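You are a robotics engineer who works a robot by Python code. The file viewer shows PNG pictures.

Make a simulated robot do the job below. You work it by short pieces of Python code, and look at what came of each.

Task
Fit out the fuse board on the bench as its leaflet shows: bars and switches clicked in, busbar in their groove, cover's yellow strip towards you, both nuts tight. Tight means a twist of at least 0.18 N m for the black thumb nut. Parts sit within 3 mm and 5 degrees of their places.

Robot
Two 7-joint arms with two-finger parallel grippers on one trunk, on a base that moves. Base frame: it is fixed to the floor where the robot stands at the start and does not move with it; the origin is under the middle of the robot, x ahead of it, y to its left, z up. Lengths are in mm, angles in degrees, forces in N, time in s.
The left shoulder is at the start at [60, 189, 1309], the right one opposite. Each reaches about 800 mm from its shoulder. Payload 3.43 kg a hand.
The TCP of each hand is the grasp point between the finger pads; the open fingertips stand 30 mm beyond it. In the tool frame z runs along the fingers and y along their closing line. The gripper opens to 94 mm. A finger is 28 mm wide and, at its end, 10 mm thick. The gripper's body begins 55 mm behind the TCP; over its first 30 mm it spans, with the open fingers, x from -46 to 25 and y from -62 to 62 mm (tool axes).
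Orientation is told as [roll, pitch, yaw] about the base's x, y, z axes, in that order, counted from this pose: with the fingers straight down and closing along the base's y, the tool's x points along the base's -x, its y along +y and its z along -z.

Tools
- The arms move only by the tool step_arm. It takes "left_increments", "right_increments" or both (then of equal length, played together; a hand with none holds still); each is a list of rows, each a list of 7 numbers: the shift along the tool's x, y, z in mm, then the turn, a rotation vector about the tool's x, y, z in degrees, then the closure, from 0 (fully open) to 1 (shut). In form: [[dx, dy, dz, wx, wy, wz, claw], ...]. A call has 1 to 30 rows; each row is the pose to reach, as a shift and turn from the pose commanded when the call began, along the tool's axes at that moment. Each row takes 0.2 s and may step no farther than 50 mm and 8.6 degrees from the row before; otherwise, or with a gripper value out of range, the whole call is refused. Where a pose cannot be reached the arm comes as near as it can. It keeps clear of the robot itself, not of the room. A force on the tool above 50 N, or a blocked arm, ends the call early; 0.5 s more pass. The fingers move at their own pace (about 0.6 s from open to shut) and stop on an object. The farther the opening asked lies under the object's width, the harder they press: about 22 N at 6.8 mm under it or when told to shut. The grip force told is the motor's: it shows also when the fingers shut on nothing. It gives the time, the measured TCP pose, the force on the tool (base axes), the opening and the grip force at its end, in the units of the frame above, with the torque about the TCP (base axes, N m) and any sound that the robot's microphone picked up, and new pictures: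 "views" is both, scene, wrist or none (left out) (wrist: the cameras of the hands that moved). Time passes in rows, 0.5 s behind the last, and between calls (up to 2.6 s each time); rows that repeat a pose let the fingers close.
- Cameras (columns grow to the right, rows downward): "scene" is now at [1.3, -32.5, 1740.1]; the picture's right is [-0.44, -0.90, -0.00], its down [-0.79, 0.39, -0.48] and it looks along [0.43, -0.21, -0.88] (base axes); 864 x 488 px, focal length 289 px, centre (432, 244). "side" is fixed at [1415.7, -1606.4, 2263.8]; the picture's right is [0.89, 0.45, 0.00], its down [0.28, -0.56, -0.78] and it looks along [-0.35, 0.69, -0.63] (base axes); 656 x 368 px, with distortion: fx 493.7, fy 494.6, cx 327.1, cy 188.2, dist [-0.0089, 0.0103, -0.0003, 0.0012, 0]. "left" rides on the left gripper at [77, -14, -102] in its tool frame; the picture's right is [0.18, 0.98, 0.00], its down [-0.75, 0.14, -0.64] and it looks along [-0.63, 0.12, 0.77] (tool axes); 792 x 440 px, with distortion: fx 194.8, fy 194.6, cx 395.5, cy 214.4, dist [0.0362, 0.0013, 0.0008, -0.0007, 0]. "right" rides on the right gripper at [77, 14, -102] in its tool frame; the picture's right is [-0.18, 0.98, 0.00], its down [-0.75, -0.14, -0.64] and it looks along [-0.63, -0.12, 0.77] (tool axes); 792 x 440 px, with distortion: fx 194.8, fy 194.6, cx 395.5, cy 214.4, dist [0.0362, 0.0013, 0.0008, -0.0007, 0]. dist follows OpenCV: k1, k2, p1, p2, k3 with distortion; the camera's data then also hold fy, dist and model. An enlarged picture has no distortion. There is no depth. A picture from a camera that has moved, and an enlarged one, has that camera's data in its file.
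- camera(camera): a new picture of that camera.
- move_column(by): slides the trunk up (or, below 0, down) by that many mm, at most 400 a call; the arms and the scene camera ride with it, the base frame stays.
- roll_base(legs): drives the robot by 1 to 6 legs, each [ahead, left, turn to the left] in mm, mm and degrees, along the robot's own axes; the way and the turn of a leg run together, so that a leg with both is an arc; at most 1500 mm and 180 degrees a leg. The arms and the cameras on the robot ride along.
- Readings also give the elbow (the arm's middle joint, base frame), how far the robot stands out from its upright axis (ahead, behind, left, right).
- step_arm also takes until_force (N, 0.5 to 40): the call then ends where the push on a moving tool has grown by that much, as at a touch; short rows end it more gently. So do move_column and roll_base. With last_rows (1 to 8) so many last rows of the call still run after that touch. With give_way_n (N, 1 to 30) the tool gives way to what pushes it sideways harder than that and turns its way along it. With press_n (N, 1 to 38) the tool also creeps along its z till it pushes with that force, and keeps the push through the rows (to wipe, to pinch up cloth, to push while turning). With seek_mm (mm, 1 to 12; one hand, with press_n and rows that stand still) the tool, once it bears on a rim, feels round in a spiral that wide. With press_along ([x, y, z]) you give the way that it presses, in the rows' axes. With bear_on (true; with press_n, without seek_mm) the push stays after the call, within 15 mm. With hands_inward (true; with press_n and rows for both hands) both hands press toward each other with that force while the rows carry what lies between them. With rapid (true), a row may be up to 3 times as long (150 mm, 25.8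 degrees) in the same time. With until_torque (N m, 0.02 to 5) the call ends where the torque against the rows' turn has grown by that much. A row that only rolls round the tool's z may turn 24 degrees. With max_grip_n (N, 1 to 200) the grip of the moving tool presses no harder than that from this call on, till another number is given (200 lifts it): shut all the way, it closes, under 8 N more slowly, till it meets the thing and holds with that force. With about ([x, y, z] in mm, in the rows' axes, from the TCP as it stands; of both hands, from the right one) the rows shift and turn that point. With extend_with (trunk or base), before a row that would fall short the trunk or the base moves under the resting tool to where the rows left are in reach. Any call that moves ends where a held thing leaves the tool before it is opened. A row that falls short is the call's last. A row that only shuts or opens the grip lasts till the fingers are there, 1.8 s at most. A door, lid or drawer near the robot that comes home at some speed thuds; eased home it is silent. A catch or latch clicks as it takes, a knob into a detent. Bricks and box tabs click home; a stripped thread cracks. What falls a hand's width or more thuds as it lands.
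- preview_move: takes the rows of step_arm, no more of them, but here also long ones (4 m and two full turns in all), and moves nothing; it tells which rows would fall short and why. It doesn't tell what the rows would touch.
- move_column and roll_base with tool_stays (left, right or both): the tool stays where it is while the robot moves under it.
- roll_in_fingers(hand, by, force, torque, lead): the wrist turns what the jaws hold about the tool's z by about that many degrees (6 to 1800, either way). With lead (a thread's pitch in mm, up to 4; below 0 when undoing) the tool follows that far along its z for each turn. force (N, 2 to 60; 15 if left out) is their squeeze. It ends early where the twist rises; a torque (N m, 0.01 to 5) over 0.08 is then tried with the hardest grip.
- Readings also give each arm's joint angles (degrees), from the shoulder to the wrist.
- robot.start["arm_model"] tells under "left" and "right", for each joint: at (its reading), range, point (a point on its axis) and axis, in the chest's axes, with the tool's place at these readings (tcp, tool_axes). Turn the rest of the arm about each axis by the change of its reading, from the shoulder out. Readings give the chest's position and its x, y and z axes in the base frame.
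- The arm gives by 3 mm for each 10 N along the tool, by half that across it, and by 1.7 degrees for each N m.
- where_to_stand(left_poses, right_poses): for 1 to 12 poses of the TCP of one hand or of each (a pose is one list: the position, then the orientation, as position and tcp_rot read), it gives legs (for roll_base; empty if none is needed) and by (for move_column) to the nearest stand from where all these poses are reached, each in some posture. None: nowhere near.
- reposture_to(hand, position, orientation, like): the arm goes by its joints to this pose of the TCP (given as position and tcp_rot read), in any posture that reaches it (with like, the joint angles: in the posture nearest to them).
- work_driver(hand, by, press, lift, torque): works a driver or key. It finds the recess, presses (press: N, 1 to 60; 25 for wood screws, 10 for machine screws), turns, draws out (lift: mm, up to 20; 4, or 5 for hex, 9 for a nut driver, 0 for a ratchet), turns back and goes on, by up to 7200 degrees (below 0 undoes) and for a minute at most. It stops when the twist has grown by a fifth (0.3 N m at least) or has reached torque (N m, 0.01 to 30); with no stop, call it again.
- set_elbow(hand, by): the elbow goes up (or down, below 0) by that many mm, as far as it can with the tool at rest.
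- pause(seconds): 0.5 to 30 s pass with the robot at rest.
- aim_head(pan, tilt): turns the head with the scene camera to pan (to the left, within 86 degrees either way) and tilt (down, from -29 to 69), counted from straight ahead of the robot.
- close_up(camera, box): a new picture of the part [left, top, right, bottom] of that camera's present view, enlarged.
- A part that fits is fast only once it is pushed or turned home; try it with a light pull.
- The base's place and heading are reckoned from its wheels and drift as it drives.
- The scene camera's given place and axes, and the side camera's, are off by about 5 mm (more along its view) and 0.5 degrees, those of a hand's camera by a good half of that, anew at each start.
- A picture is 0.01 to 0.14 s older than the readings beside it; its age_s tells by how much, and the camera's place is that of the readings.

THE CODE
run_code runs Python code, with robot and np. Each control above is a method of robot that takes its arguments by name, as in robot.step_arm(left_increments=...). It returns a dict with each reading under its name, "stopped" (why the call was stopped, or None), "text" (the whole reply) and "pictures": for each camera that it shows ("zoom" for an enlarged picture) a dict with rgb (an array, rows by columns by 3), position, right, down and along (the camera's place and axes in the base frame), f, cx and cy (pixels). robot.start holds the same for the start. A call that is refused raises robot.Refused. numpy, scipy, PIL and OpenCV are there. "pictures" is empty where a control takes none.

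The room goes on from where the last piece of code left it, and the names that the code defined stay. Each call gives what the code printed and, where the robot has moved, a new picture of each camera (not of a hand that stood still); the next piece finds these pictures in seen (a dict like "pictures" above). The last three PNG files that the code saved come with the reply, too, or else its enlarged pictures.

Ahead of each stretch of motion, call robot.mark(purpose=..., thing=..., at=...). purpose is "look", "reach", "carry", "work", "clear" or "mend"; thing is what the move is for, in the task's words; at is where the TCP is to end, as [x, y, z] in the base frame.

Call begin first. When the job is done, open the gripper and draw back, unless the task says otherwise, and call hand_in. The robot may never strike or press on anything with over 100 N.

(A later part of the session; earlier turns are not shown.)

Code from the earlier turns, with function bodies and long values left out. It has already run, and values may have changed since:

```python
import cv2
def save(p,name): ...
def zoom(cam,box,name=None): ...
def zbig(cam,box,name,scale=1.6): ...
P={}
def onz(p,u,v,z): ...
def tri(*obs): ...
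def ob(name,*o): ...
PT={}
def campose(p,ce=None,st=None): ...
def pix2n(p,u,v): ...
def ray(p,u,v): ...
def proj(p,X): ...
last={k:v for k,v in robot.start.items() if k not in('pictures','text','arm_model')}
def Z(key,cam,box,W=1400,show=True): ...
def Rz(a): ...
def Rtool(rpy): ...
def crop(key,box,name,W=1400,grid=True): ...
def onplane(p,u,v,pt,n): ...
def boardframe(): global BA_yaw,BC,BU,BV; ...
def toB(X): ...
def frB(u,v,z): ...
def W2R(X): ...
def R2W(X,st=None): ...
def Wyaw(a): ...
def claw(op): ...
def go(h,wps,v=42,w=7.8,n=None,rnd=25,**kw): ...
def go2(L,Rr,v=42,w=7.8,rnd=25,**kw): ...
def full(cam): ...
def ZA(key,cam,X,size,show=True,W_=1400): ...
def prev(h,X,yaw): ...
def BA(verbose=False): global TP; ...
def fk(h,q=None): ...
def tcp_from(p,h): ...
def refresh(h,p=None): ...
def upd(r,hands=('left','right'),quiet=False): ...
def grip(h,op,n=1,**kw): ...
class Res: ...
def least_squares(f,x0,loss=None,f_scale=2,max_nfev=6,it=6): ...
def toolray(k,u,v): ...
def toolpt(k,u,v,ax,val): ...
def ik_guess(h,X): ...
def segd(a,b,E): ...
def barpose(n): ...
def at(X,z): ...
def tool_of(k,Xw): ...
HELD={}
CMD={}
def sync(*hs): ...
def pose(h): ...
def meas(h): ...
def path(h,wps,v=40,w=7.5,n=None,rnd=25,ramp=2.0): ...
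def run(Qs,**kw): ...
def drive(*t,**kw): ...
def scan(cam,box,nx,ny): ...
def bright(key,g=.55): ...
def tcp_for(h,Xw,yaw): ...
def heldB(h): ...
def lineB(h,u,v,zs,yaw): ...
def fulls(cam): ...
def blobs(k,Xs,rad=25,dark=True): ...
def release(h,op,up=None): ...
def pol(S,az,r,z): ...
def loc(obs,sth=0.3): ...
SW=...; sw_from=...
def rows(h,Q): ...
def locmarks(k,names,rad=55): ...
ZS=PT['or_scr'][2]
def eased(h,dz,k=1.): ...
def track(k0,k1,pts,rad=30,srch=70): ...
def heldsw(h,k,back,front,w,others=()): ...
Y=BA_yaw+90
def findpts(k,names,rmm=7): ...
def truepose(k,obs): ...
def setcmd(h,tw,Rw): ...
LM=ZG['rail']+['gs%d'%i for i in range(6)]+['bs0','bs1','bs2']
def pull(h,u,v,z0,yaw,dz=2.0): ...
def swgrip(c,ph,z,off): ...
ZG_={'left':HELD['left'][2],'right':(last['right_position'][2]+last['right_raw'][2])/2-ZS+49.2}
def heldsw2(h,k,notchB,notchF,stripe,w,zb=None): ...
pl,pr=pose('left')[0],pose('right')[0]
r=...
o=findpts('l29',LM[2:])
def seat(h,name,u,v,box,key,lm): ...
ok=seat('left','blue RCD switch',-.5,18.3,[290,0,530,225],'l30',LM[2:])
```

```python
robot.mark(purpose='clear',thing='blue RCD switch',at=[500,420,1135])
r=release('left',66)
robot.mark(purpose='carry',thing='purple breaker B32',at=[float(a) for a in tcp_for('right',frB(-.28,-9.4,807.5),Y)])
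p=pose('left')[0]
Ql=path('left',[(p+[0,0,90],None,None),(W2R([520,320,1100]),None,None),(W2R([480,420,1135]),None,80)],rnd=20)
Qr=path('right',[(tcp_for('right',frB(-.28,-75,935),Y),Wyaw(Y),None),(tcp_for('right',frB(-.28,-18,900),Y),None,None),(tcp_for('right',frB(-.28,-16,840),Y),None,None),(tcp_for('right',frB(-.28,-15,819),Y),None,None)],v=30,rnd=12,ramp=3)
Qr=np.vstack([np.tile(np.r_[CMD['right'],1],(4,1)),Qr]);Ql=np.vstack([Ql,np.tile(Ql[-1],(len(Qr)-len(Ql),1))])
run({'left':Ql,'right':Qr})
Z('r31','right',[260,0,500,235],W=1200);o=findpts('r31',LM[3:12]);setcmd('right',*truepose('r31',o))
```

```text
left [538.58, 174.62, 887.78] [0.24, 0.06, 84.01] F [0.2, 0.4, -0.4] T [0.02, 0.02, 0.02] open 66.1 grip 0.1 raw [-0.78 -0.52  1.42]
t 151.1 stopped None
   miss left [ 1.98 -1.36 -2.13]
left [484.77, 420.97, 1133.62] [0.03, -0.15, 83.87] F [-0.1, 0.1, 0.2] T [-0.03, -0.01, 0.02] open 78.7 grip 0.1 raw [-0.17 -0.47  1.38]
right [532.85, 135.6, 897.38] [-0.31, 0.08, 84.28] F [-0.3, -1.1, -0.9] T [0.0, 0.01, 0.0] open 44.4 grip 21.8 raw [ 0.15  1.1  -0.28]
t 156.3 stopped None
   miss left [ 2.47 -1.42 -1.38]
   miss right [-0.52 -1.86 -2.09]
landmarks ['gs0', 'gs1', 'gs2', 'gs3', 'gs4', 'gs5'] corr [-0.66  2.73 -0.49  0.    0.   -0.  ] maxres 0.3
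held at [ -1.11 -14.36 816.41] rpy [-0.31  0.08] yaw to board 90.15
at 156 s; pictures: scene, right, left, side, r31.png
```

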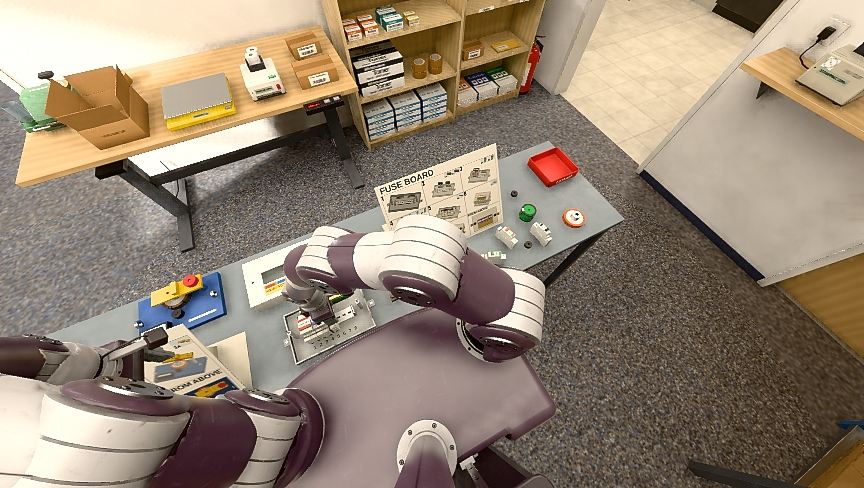

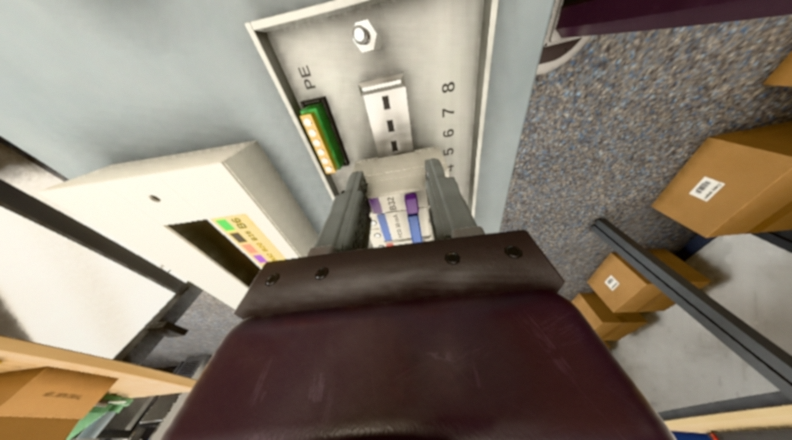

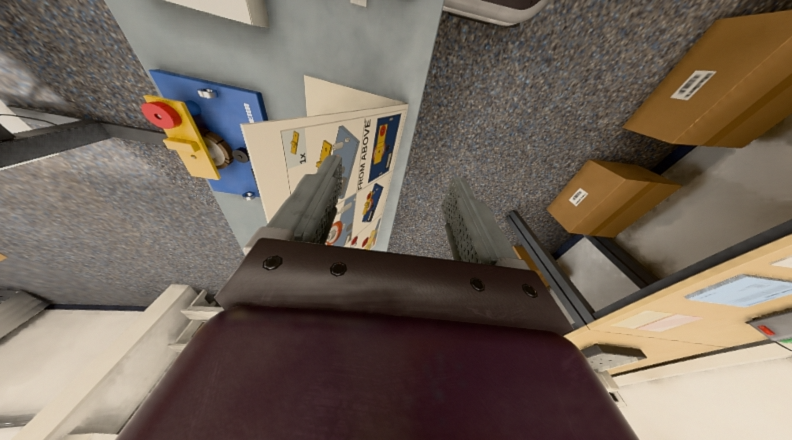

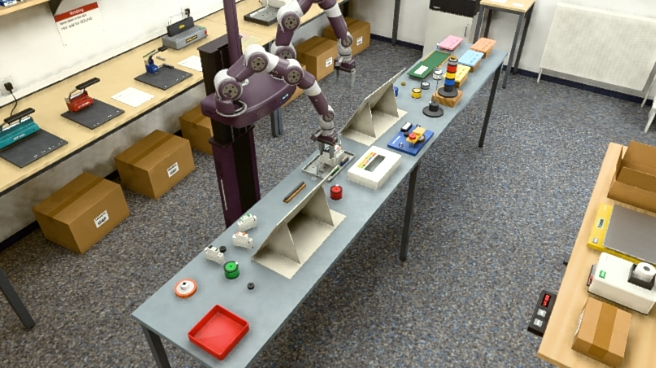

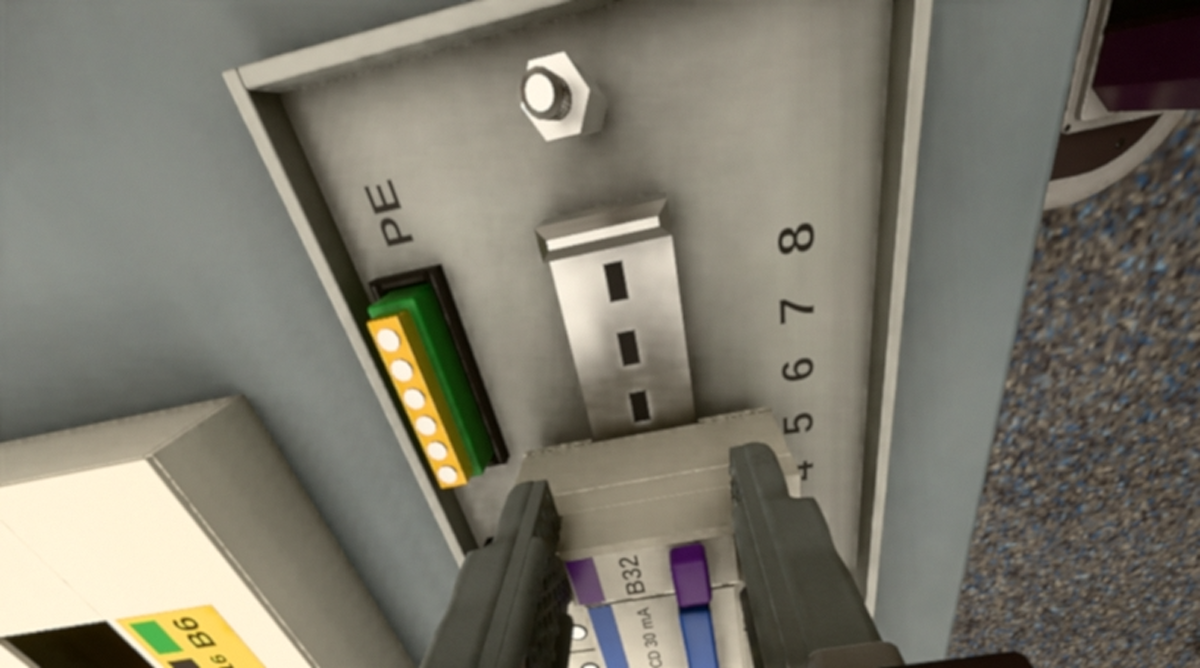

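```python
def findpts(k,names,rmm=7):
    im=cv2.cvtColor(P[k]['big'],cv2.COLOR_RGB2GRAY).astype(float);rgb=P[k]['big'].astype(float);out=[]
    sat=(rgb.max(2)-rgb.min(2))/(rgb.max(2)+1)
    for n in names:
        rm=10 if n[0] in 'mp' else rmm
        X=PT[n];u,v=np.round(proj(k,X)).astype(int);rad=int(max(np.linalg.norm(proj(k,X+BU*rm)-(u,v)),np.linalg.norm(proj(k,X+BV*rm)-(u,v))))
        if not(rad<=u<im.shape[1]-rad and rad<=v<im.shape[0]-rad): continue
        sl=np.s_[v-rad:v+rad+1,u-rad:u+rad+1]
        if n[0]=='m': w=im[sl];m=w<(np.percentile(w,2)+np.percentile(w,40))/2
        else: m=(sat[sl]<.33)&(im[sl]>80)
        c_,l,s,c=cv2.connectedComponentsWithStats(m.astype(np.uint8))
        ok=[i for i in range(1,c_) if s[i,4]>.06*rad*rad and s[i,0]>0 and s[i,1]>0 and s[i,0]+s[i,2]<2*rad+1 and s[i,1]+s[i,3]<2*rad+1]
        if not ok: continue
        j=min(ok,key=lambda i:np.linalg.norm(c[i]-rad));out.append((n,*(c[j]+[u-rad,v-rad])))
    return out
o=findpts('r31',LM[3:12])+[('postR',539,90),('n8',797,238)];print(o[:3]);setcmd('right',*truepose('r31',o))
print(toolpt('r31',590,440,2,HELD['right'][2]-2.9),toolpt('r31',696,417,2,HELD['right'][2]-2.9))
def seat(h,name,u,v,box,key,lm):
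    robot.mark(purpose='work',thing=name,at=[float(a) for a in tcp_for(h,frB(u,v,807.5),Y)])
    z0=min(CMD[h][2]-HELD[h][2],817.5)
    r=run({h:lineB(h,u,v,[z0,z0-.8,814.5,813,811.5,810,808,806,804,802.5,801],Y)},until_force=26)
    Z(key,h,box,W=1000);tw,Rw=truepose(key,findpts(key,lm));b=toB(tw+Rw@HELD[h]);print('seated at',b)
    if 'snap' in r['text']: return pull(h,u,v,b[2],Y,2.0)
    return False
RB=[260,0,500,235]
ok=seat('right','purple breaker B32',-.5,-9.4,RB,'r32',LM[3:12]);print(ok)
```

```text
[('m4', np.float64(639.27), np.float64(406.2125)), ('m5', np.float64(628.2318548387096), np.float64(347.6774193548387)), ('m6', np.float64(615.6889226100152), np.float64(280.9544764795144))]
landmarks ['m4', 'm5', 'm6', 'gs0', 'gs1', 'gs2', 'gs3', 'gs4', 'gs5', 'postR', 'n8'] corr [-0.59  3.03 -0.55  0.03  0.05 -0.22] maxres 0.6
held at [ -0.92 -14.04 816.37] rpy [-0.26  0.05] yaw to board 89.93
[  2.35 -18.15  77.57] [ 3.69 17.39 77.57]
  > heard: snap
right [535.08, 140.38, 887.91] [0.24, 0.1, 84.34] F [-2.0, -7.1, 13.3] T [-0.2, 0.03, 0.0] open 44.4 grip 21.9 raw [ 0.72  1.22 -0.51]
t 158.7 stopped None
   miss right [ 1.35 -2.68  6.44]
landmarks ['m4', 'm5', 'm6', 'gs0', 'gs1', 'gs2', 'gs3', 'gs4', 'gs5'] corr [-1.42  2.44 -0.04  0.01  0.01 -0.25] maxres 0.7
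seated at [ -0.55  -9.79 807.4 ]
right [535.04, 140.31, 887.92] [0.26, 0.09, 84.34] F [-1.7, -1.7, -9.0] T [-0.05, -0.07, 0.03] open 44.4 grip 22.2 raw [ 0.76  1.29 -0.52]
t 159.8 stopped None
   miss right [ 1.31 -2.75 -1.95]
True
at 160 s; pictures: scene, right, side, r32.png
```

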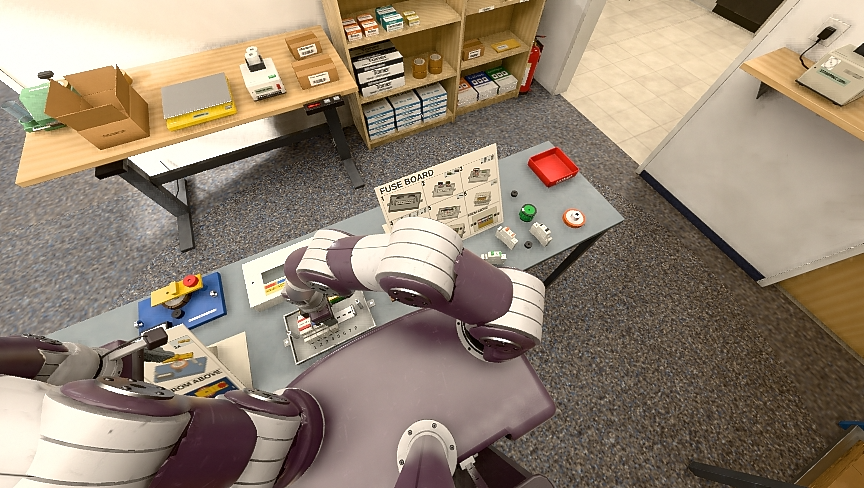

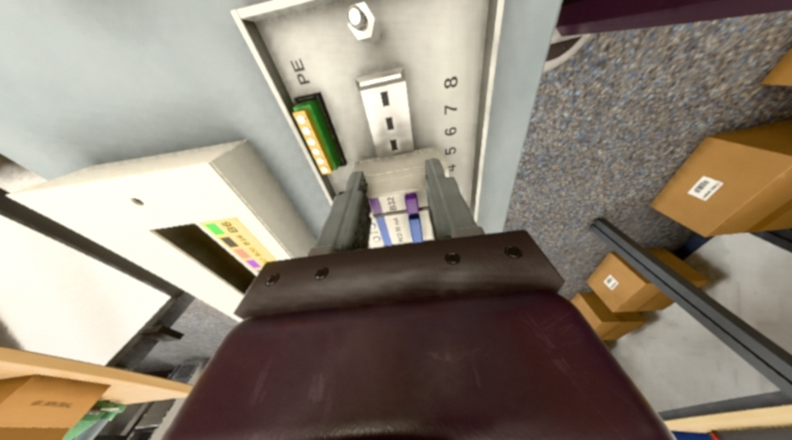

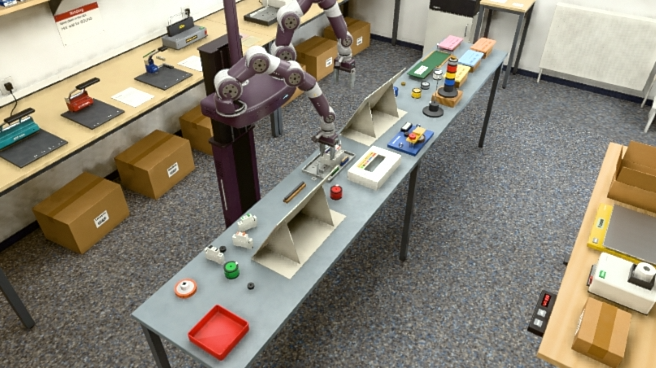

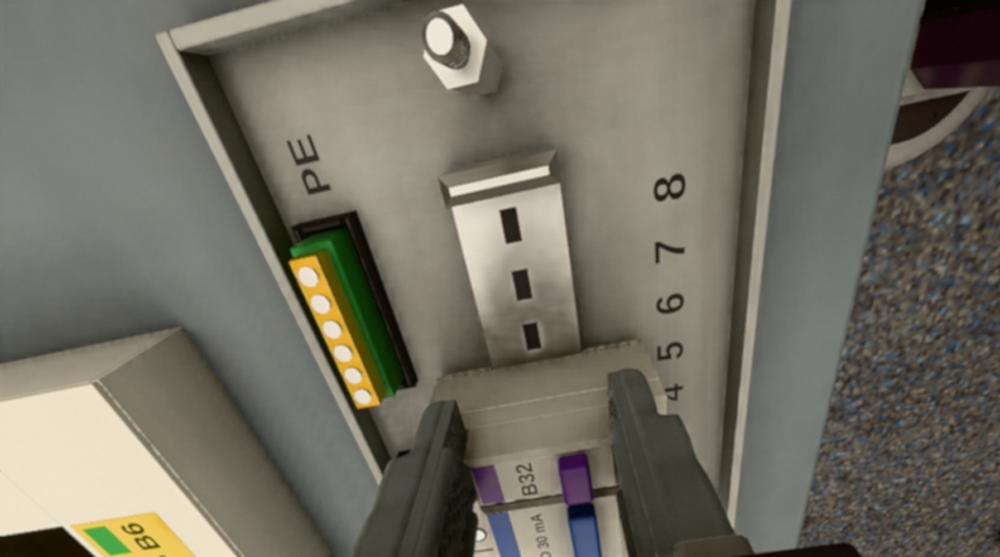

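```python
def next_sw(prevname,name,key,tag,via):
    robot.mark(purpose='clear',thing=prevname,at=[float(a) for a in pose('right')[0]+[0,0,70]])
    r=release('right',66)
    c,ph,_=SW[key];yy=Wyaw(ph+90);y0=CMD['right'][5]
    robot.mark(purpose='reach',thing=name,at=[float(a) for a in swgrip(c,ph,882.5,7)])
    p=pose('right')[0]
    go('right',[(p+[0,0,62],None,None),(W2R(via),(y0+yy)/2,None),(swgrip(c,ph,955,7),yy,None),(swgrip(c,ph,930,7),None,None)],v=42,w=8.3,rnd=14)
    Z(tag,'right',[320,100,480,200],W=1000)
next_sw('purple breaker B32','orange breaker B20','orange','r33',[520,-180,985])
```

```text
right [533.95, 142.09, 889.07] [0.32, 0.11, 84.41] F [-0.2, 0.8, -0.6] T [-0.01, -0.01, -0.01] open 66.4 grip 0.1 raw [ 0.45  0.51 -1.17]
t 160.9 stopped None
   miss right [ 0.22 -0.97  1.15]
right [469.95, -493.5, 933.33] [-0.27, 0.03, -81.14] F [0.6, -0.1, 0.1] T [0.01, -0.01, 0.02] open 66.4 grip 0.1 raw [ 0.05 -0.3  -1.03]
t 167.0 stopped None
   miss right [ 3.59 -2.7   3.33]
at 167 s; pictures: scene, right, side, r33.png
```

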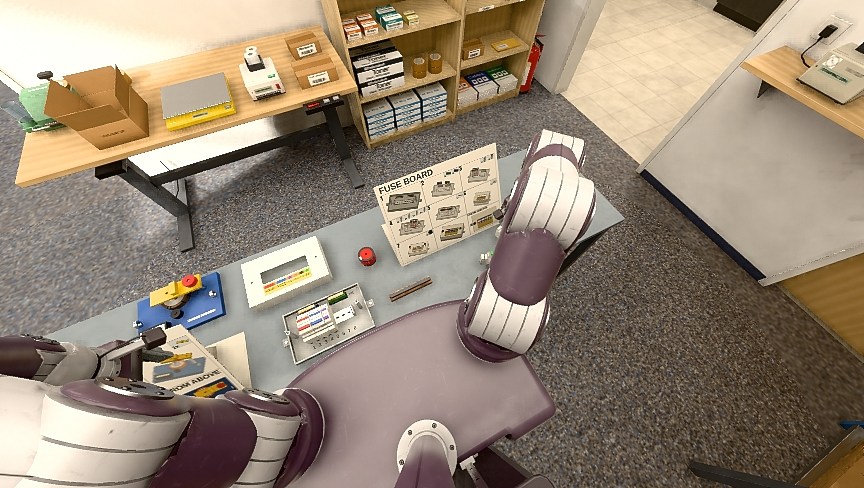

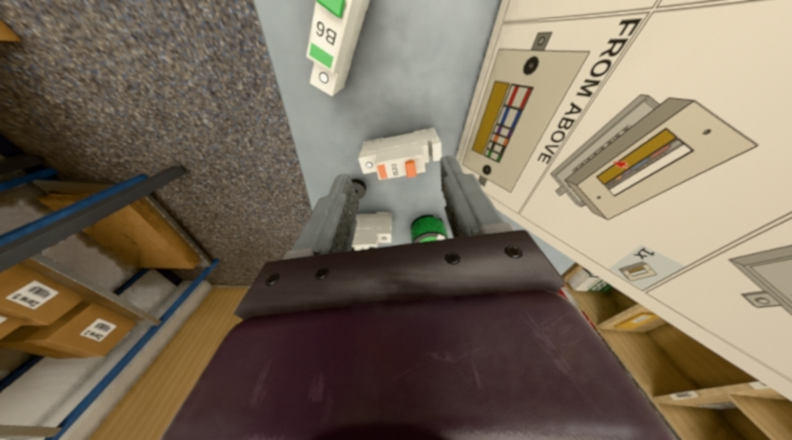

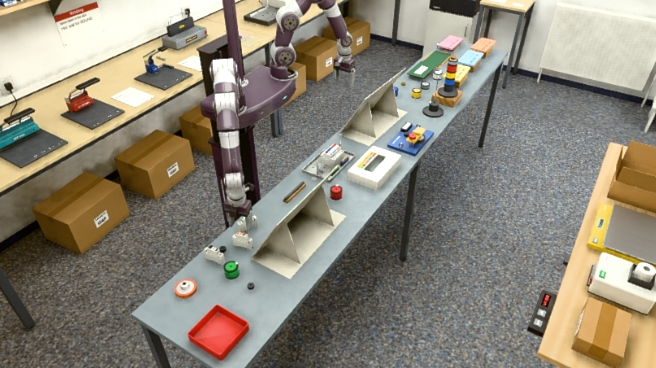

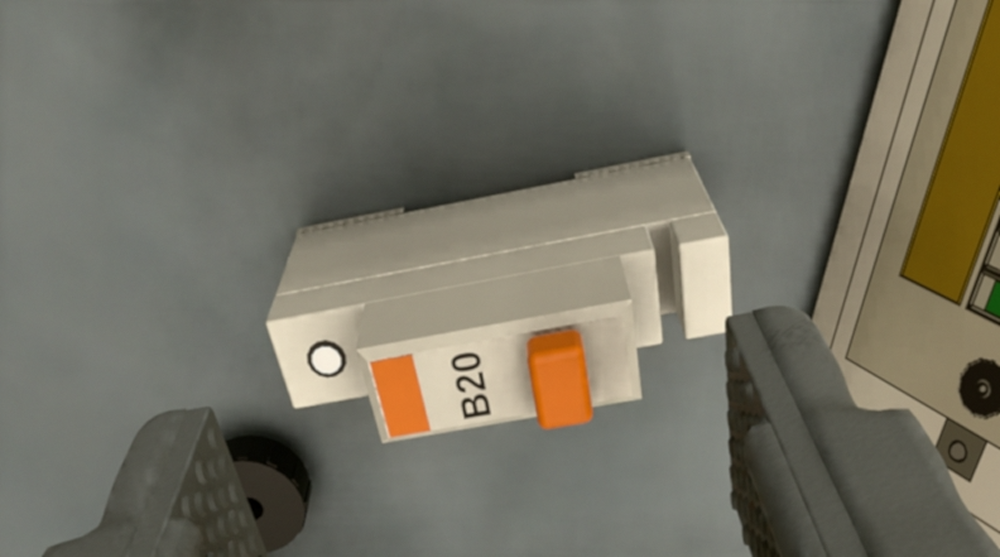

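```python
def pick_sw(k,front,back,tag):
    c,ph,l=sw_from(k,front,back);print(c,ph,l)
    y0=CMD['right'][5];sync('right');CMD['right'][5]+=360*np.round((y0-CMD['right'][5])/360)
    CMD['right'][2]=(CMD['right'][2]+last['right_raw'][2])/2
    yy=Wyaw(ph+90);yy+=360*np.round((y0-yy)/360)
    go('right',[(swgrip(c,ph,908,7),yy,None),(swgrip(c,ph,882.8,7),None,None)],v=14,rnd=4)
    grip('right',0)
    ZG_['right']=(last['right_position'][2]+last['right_raw'][2])/2-ZS+49.2
    Z(tag,'right',[305,120,485,235],W=1200)
pick_sw('r33',[(728,236),(733,331)],[(267,322),(294,408)],'r34')
```

```text
[ 476.18 -501.02  850.56] -170.37432733615395 81.90841707706784
right [472.76, -489.87, 882.7] [-0.01, -0.15, -80.62] F [1.2, 0.4, -0.2] T [0.04, 0.0, 0.01] open 66.4 grip 0.0 raw [-0.26  0.17  0.  ]
t 168.5 stopped None
   miss right [ 0.46  1.82 -0.1 ]
  > left_mean force: [-0.14, 0.1, 0.09]
  > right_mean force: [-0.07, -0.27, 0.22]
right [472.89, -489.57, 882.73] [-0.03, -0.09, -80.64] F [0.3, -0.9, -0.1] T [-0.02, -0.03, -0.01] open 44.8 grip 21.4 raw [-0.39  0.17 -0.03]
t 169.5 stopped None
at 170 s; pictures: scene, right, side, r34.png
```

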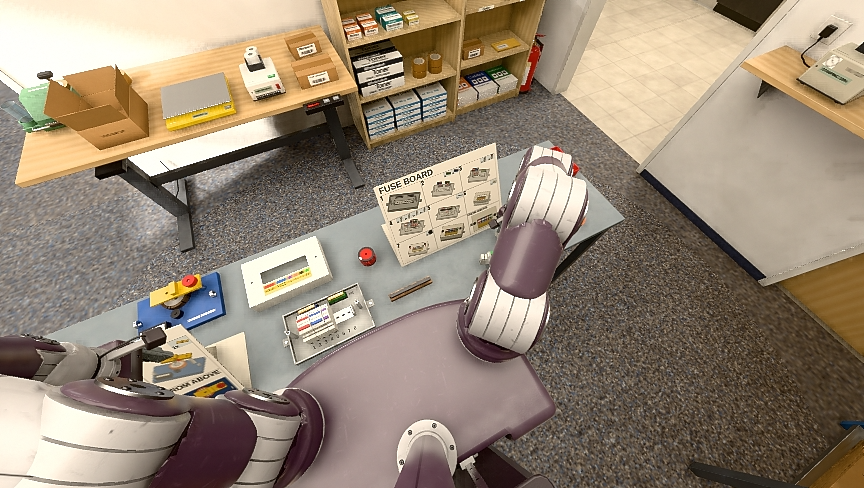

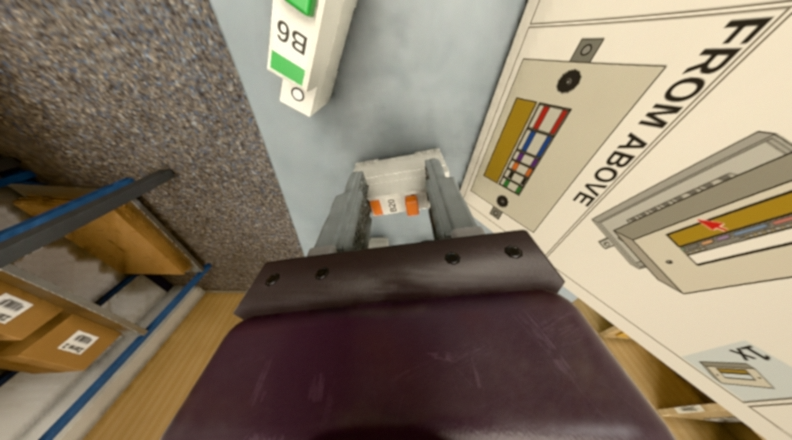

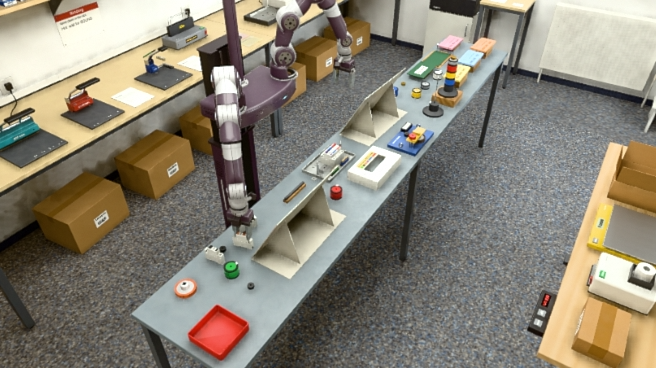

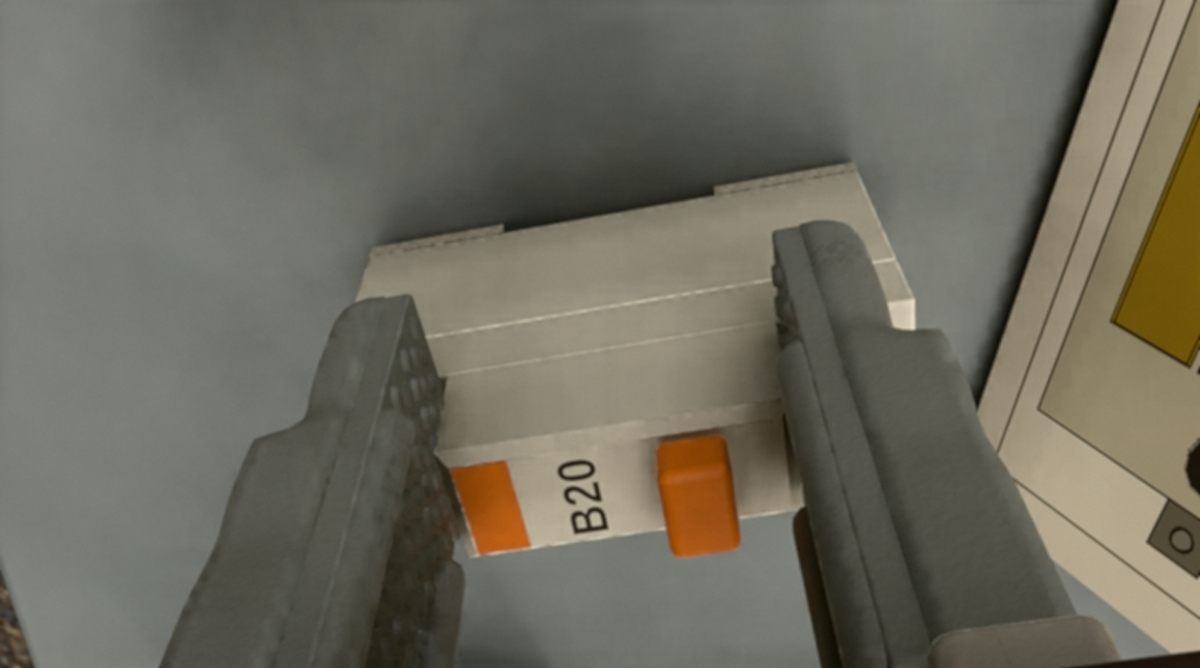

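```python
def heldsw2(h,k,notchB,notchF,stripe,w,zb=None):
    zb=ZG_[h] if zb is None else zb
    a,b=toolpt(k,*notchB,2,zb-2.9),toolpt(k,*notchF,2,zb-2.9);s=np.array([toolpt(k,*q,2,zb-69.1) for q in stripe])
    m=(a+b)/2;print('notch',a,b,'foot centre x',m[0]-w/2,'stripe centre',s.mean(0))
    HELD[h]=np.array([(m[0]-w/2+s.mean(0)[0])/2,m[1],zb]);print('HELD',HELD[h])
heldsw2('right','r34',(502,224),(714,186),[(451,469),(505,461),(530,547),(477,554)],17.4)
OFFR=np.array([-.6,2.2,-.3])
def carry_sw(name,v,via,tag,lm,gap=5.5,zend=821):
    robot.mark(purpose='carry',thing=name,at=[float(a) for a in tcp_for('right',frB(-.28,v,807.5),Y)])
    p=pose('right')[0];y0=CMD['right'][5];T=lambda vv,z:tcp_for('right',frB(-.28,vv,z),Y)-OFFR
    r=go('right',[(p+[0,0,95],None,None),(W2R(via),(y0+Wyaw(Y))/2,None),(T(v-40,920),Wyaw(Y),None),(T(v-gap-1,895),None,None),(T(v-gap,850),None,None),(T(v-gap,zend),None,None)],v=38,w=8.3,rnd=13)
    if r['stopped']: return
    Z(tag,'right',RB,W=1200);o=findpts(tag,lm);setcmd('right',*truepose(tag,o))
carry_sw('orange breaker B20',-28.06,[505,-220,1000],'r35',LM[4:12])
```

```text
notch [  0.43 -17.72  78.46] [ 0.49 18.28 78.46] foot centre x -8.243231103857926 stripe centre [ -9.25 -17.04  12.26]
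HELD [-8.75  0.28 81.36]
right [533.43, 114.89, 901.33] [-0.1, -0.08, 83.95] F [-0.4, 0.2, -0.9] T [0.0, 0.0, -0.01] open 44.8 grip 22.3 raw [ 1.07 -1.19 -0.43]
t 176.0 stopped None
   miss right [ 1.61  0.81 -1.33]
landmarks ['m5', 'm6', 'gs0', 'gs1', 'gs2', 'gs3', 'gs4', 'gs5'] corr [-0.69  2.4  -0.44  0.01  0.01 -0.28] maxres 0.6
held at [  1.69 -32.33 819.55] rpy [-0.09 -0.09] yaw to board 89.55
at 176 s; pictures: scene, right, side, r35.png
```

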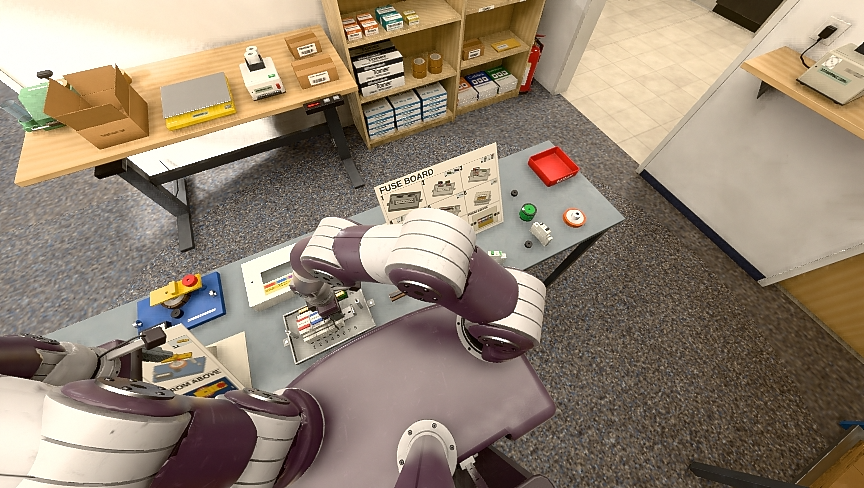

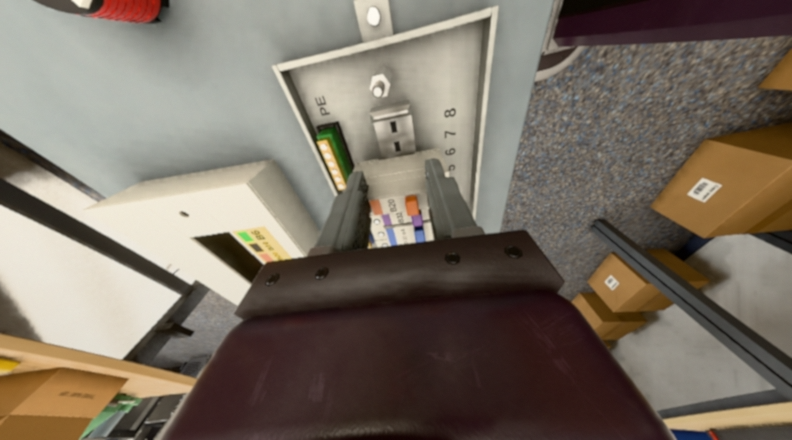

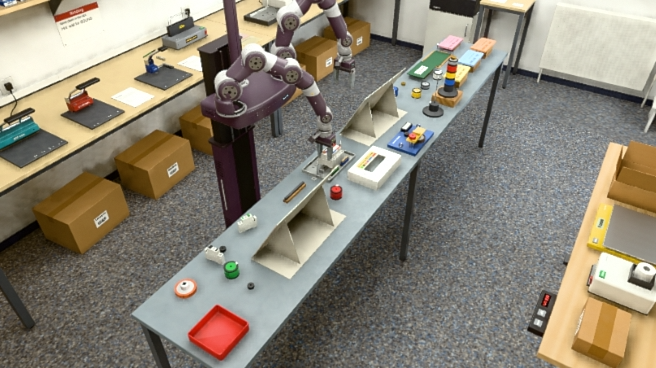

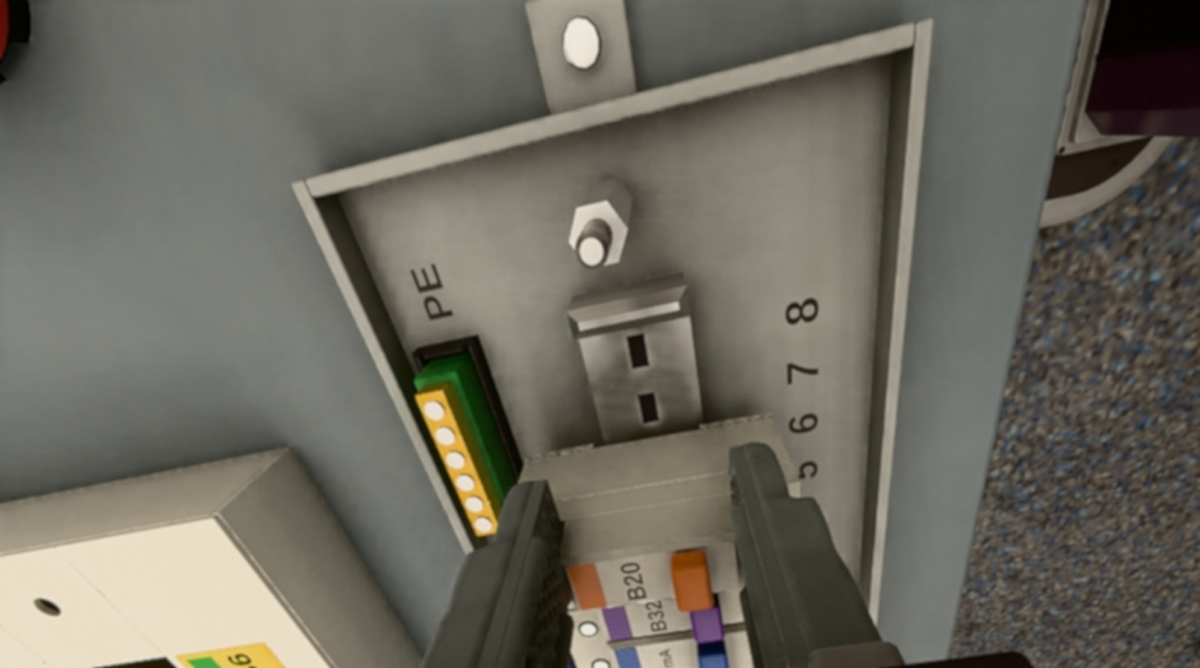

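```python
def seat2(name,v,tag,lm,extra=None):
    h='right'
    run({h:lineB(h,-.1,v-.5,[CMD[h][2]-HELD[h][2]-1.5,816.3],Y)})
    Z(tag+'a',h,RB,W=1200,show=False);setcmd(h,*truepose(tag+'a',findpts(tag+'a',lm)))
    robot.mark(purpose='work',thing=name,at=[float(a) for a in tcp_for(h,frB(-.4,v,807.5),Y)])
    r=run({h:lineB(h,-.4,v,[815,813.2,811.5,810,808,806,804,802.5,801],Y)},until_force=26)
    Z(tag,h,RB,W=1000);tw,Rw=truepose(tag,findpts(tag,lm));b=toB(tw+Rw@HELD[h]);print('seated at',b)
    if 'snap' in r['text']: return pull(h,-.4,v,b[2],Y,1.3)
    return False
ok=seat2('orange breaker B20',-28.06,'r36',LM[4:12]);print(ok)
if ok and last['right_force'][2]<-1.5: next_sw('orange breaker B20','black breaker B16','black','r37',[540,-230,975])
```

```text
right [532.33, 119.55, 898.81] [-0.04, 0.07, 84.53] F [-0.1, -0.1, -1.1] T [-0.01, -0.01, 0.01] open 44.8 grip 22.1 raw [0.47 0.35 0.19]
t 176.8 stopped None
   miss right [ 0.42 -1.69  1.15]
landmarks ['m5', 'm6', 'gs0', 'gs1', 'gs2', 'gs3', 'gs4', 'gs5'] corr [-1.08  2.7   0.1   0.01  0.01 -0.31] maxres 0.7
held at [ -0.43 -27.76 817.56] rpy [-0.03  0.07] yaw to board 90.11
  > heard: snap
right [532.46, 120.08, 888.93] [-0.01, -0.17, 84.5] F [-0.8, 0.2, 15.8] T [-0.02, 0.17, -0.01] open 44.8 grip 21.8 raw [-0.96  0.02 -0.03]
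t 178.8 stopped None
   miss right [ 0.8  -1.69  6.57]
landmarks ['m5', 'm6', 'gs0', 'gs1', 'gs2', 'gs3', 'gs4', 'gs5'] corr [-0.98  2.08 -0.93  0.    0.01 -0.24] maxres 0.6
seated at [ -0.33 -27.49 806.67]
right [532.47, 120.09, 888.95] [-0.01, -0.18, 84.5] F [1.2, 4.4, -1.3] T [0.02, 0.08, -0.01] open 44.8 grip 22.3 raw [-0.97  0.01 -0.05]
t 179.7 stopped None
   miss right [ 0.81 -1.68 -0.38]
True
at 180 s; pictures: scene, right, side, r36.png
```

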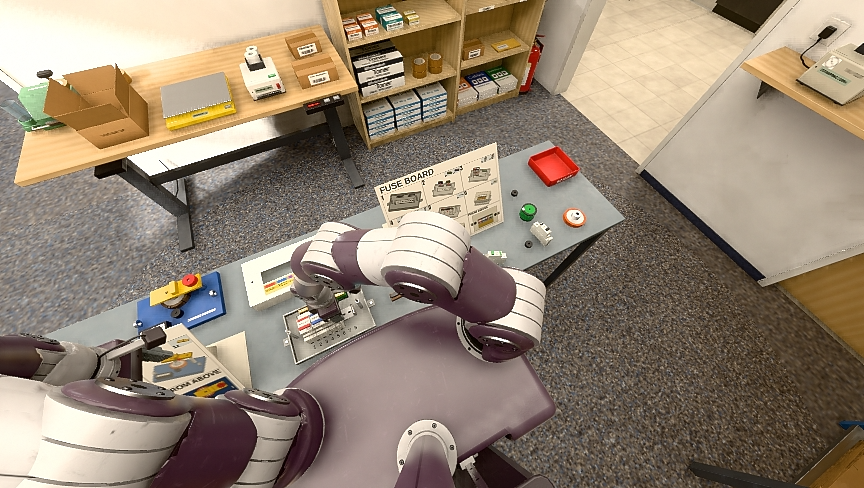

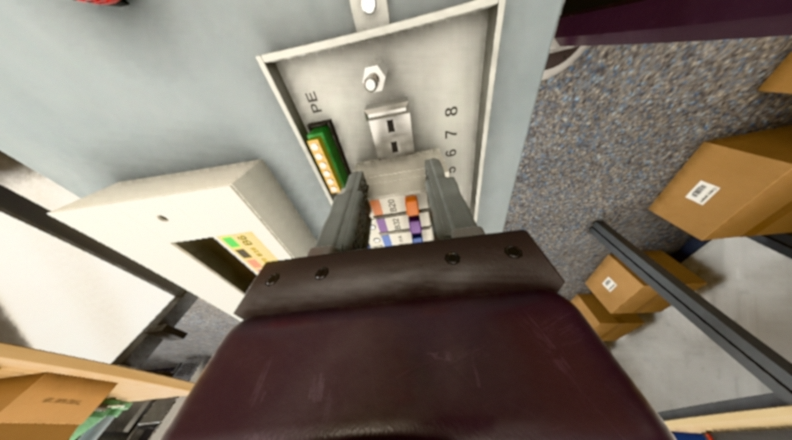

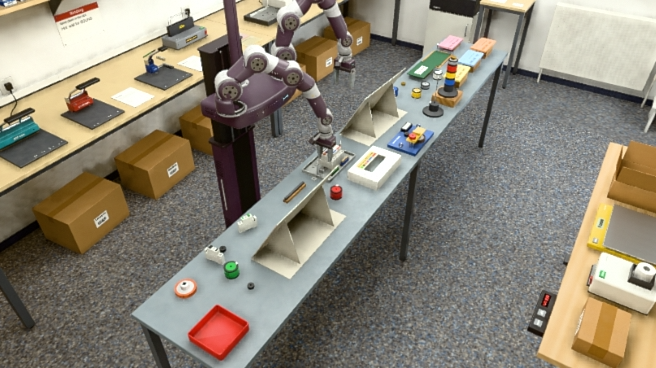

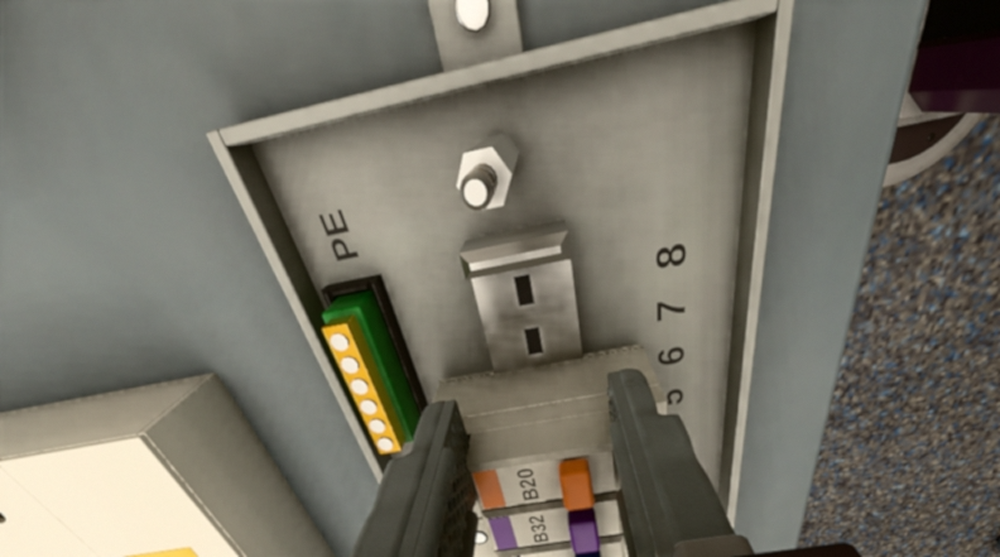

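```python
def pullmore(h,dz=1.):
    q=np.r_[CMD[h],1];q[2]+=dz;r=run({h:np.array([q])});return 'pop' not in r['text']
if pullmore('right') and last['right_force'][2]<-2: next_sw('orange breaker B20','black breaker B16','black','r37',[535,-250,970])
```

```text
right [532.41, 120.07, 888.94] [-0.04, -0.17, 84.5] F [3.8, 4.6, -7.8] T [0.07, 0.04, 0.02] open 44.8 grip 21.7 raw [-1.01  0.03 -0.04]
t 180.3 stopped None
   miss right [ 0.75 -1.7  -1.39]
right [531.61, 117.57, 889.62] [-0.02, -0.16, 84.55] F [0.2, -0.2, -0.7] T [0.01, 0.0, -0.01] open 66.5 grip 0.0 raw [ 1.39  0.93 -1.42]
t 181.0 stopped None
   miss right [-0.05 -4.2   0.68]
right [413.98, -623.94, 929.87] [0.1, -0.22, 89.88] F [-0.2, -0.7, 0.0] T [0.0, 0.01, -0.01] open 66.5 grip 0.1 raw [-0.38  0.54 -0.97]
t 186.5 stopped None
   miss right [ 2.83 -4.09 -0.13]
at 187 s; pictures: scene, right, side, r37.png
```

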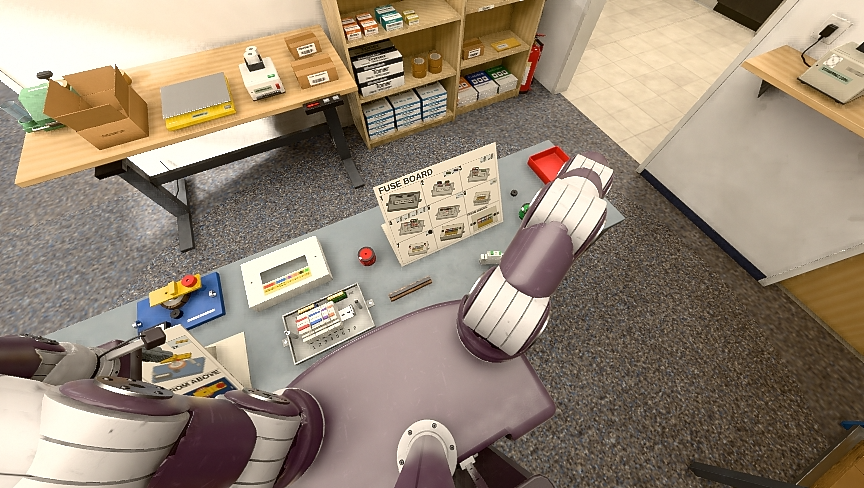

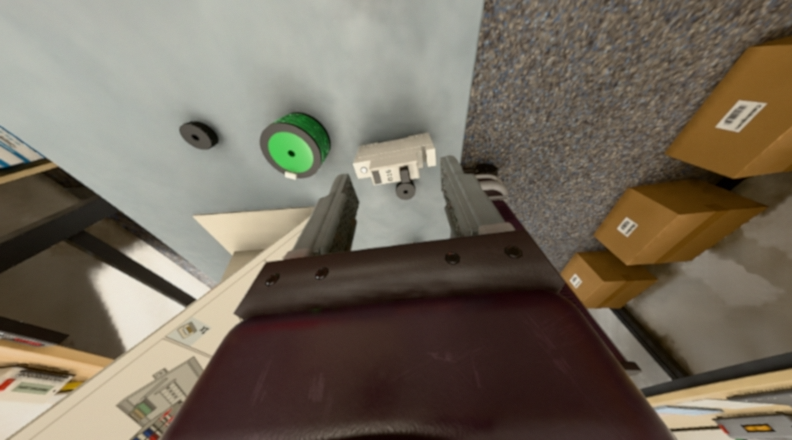

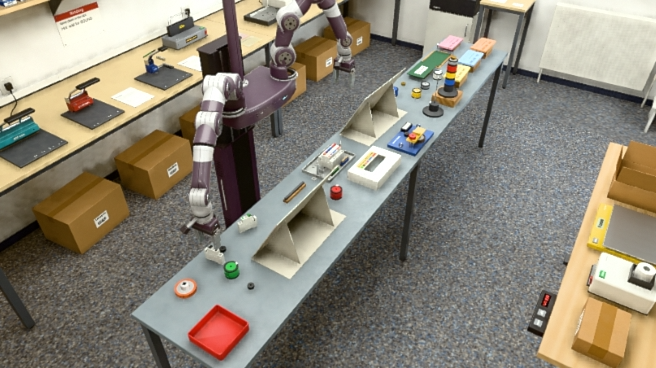

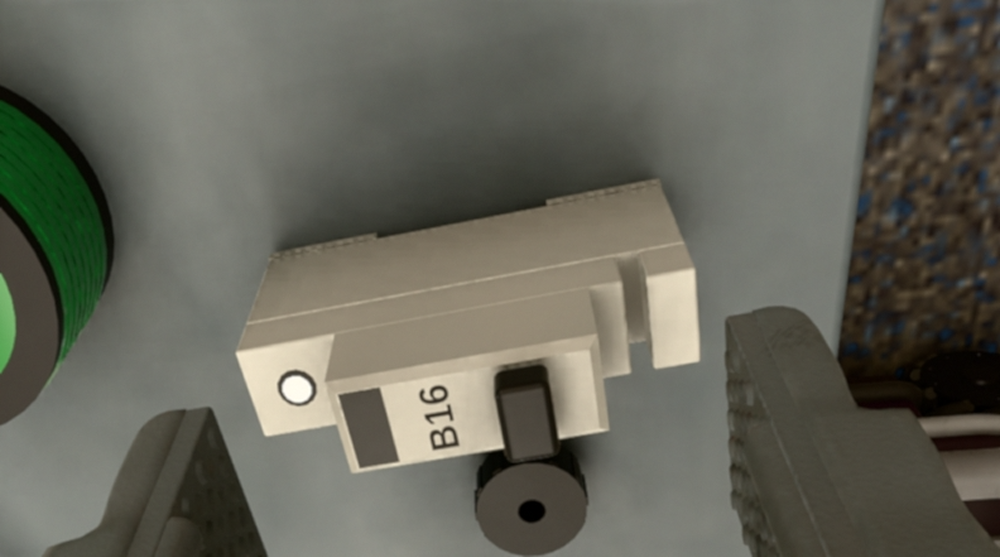

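```python
pick_sw('r37',[(695,266),(700,361)],[(236,351),(265,436)],'r38')
```

```text
[ 420.43 -617.84  850.56] 0.5059267546913953 81.58569761975315
right [417.52, -621.21, 884.85] [-0.24, -0.07, 90.3] F [-0.8, -0.3, 0.5] T [-0.01, 0.03, -0.01] open 66.5 grip 0.0 raw [ 0.98  1.11 -1.45]
t 188.2 stopped None
   miss right [0.46 0.89 2.05]
  > left_mean force: [0.23, -0.14, 0.11]
  > right_mean force: [-0.16, 0.02, 0.19]
right [416.44, -622.02, 883.56] [0.02, 0.18, 90.39] F [0.3, 0.1, 0.2] T [0.0, -0.03, -0.02] open 44.5 grip 21.8 raw [ 2.06  1.72 -0.56]
t 189.1 stopped None
at 189 s; pictures: scene, right, side, r38.png
```

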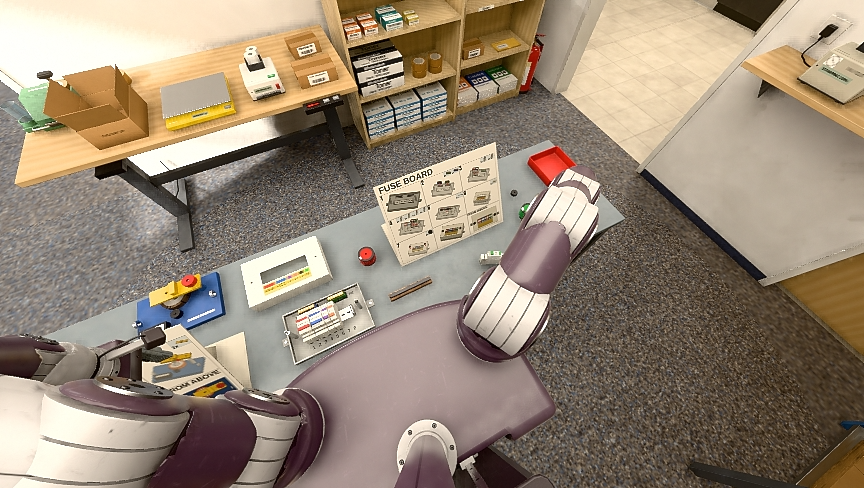

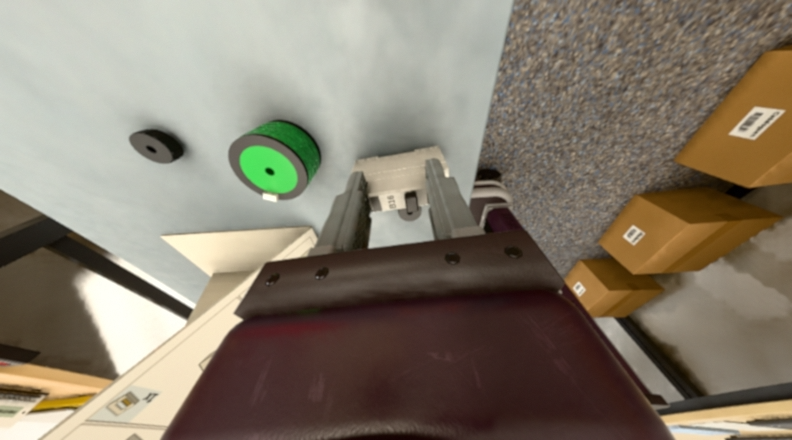

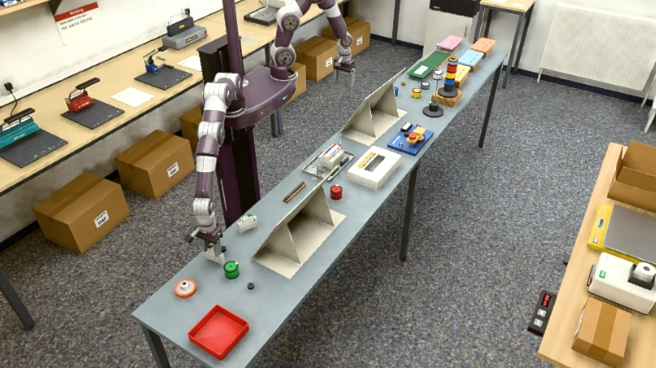

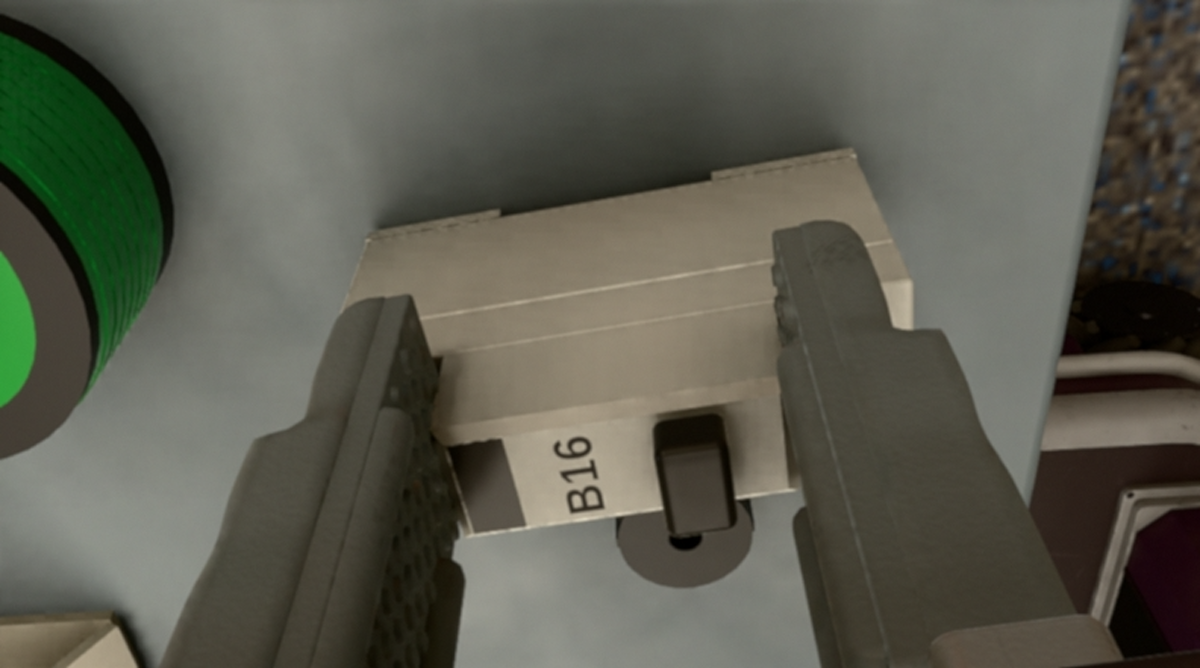

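```python
heldsw2('right','r38',(499,209),(711,172),[(447,448),(501,439),(526,526),(472,533)],17.4)
carry_sw('black breaker B16',-46.67,[515,-260,1000],'r39',LM[5:12])
```

```text
notch [  2.86 -17.68  79.02] [ 2.7  18.1  79.02] foot centre x -5.921400132514027 stripe centre [ -6.22 -16.89  12.82]
HELD [-6.07  0.21 81.92]
right [529.51, 99.88, 902.18] [-0.06, 0.47, 84.13] F [-0.5, 0.5, -1.2] T [0.02, 0.02, 0.04] open 44.5 grip 22.1 raw [-1.41  0.82 -0.18]
t 195.4 stopped None
   miss right [-0.6   1.64 -1.04]
landmarks ['m6', 'gs1', 'gs2', 'gs3', 'gs4', 'gs5'] corr [-1.33  2.14 -0.56  0.01  0.01 -0.29] maxres 1.1
held at [ -1.29 -51.45 819.65] rpy [-0.04  0.47] yaw to board 89.72
at 195 s; pictures: scene, right, side, r39.png
```

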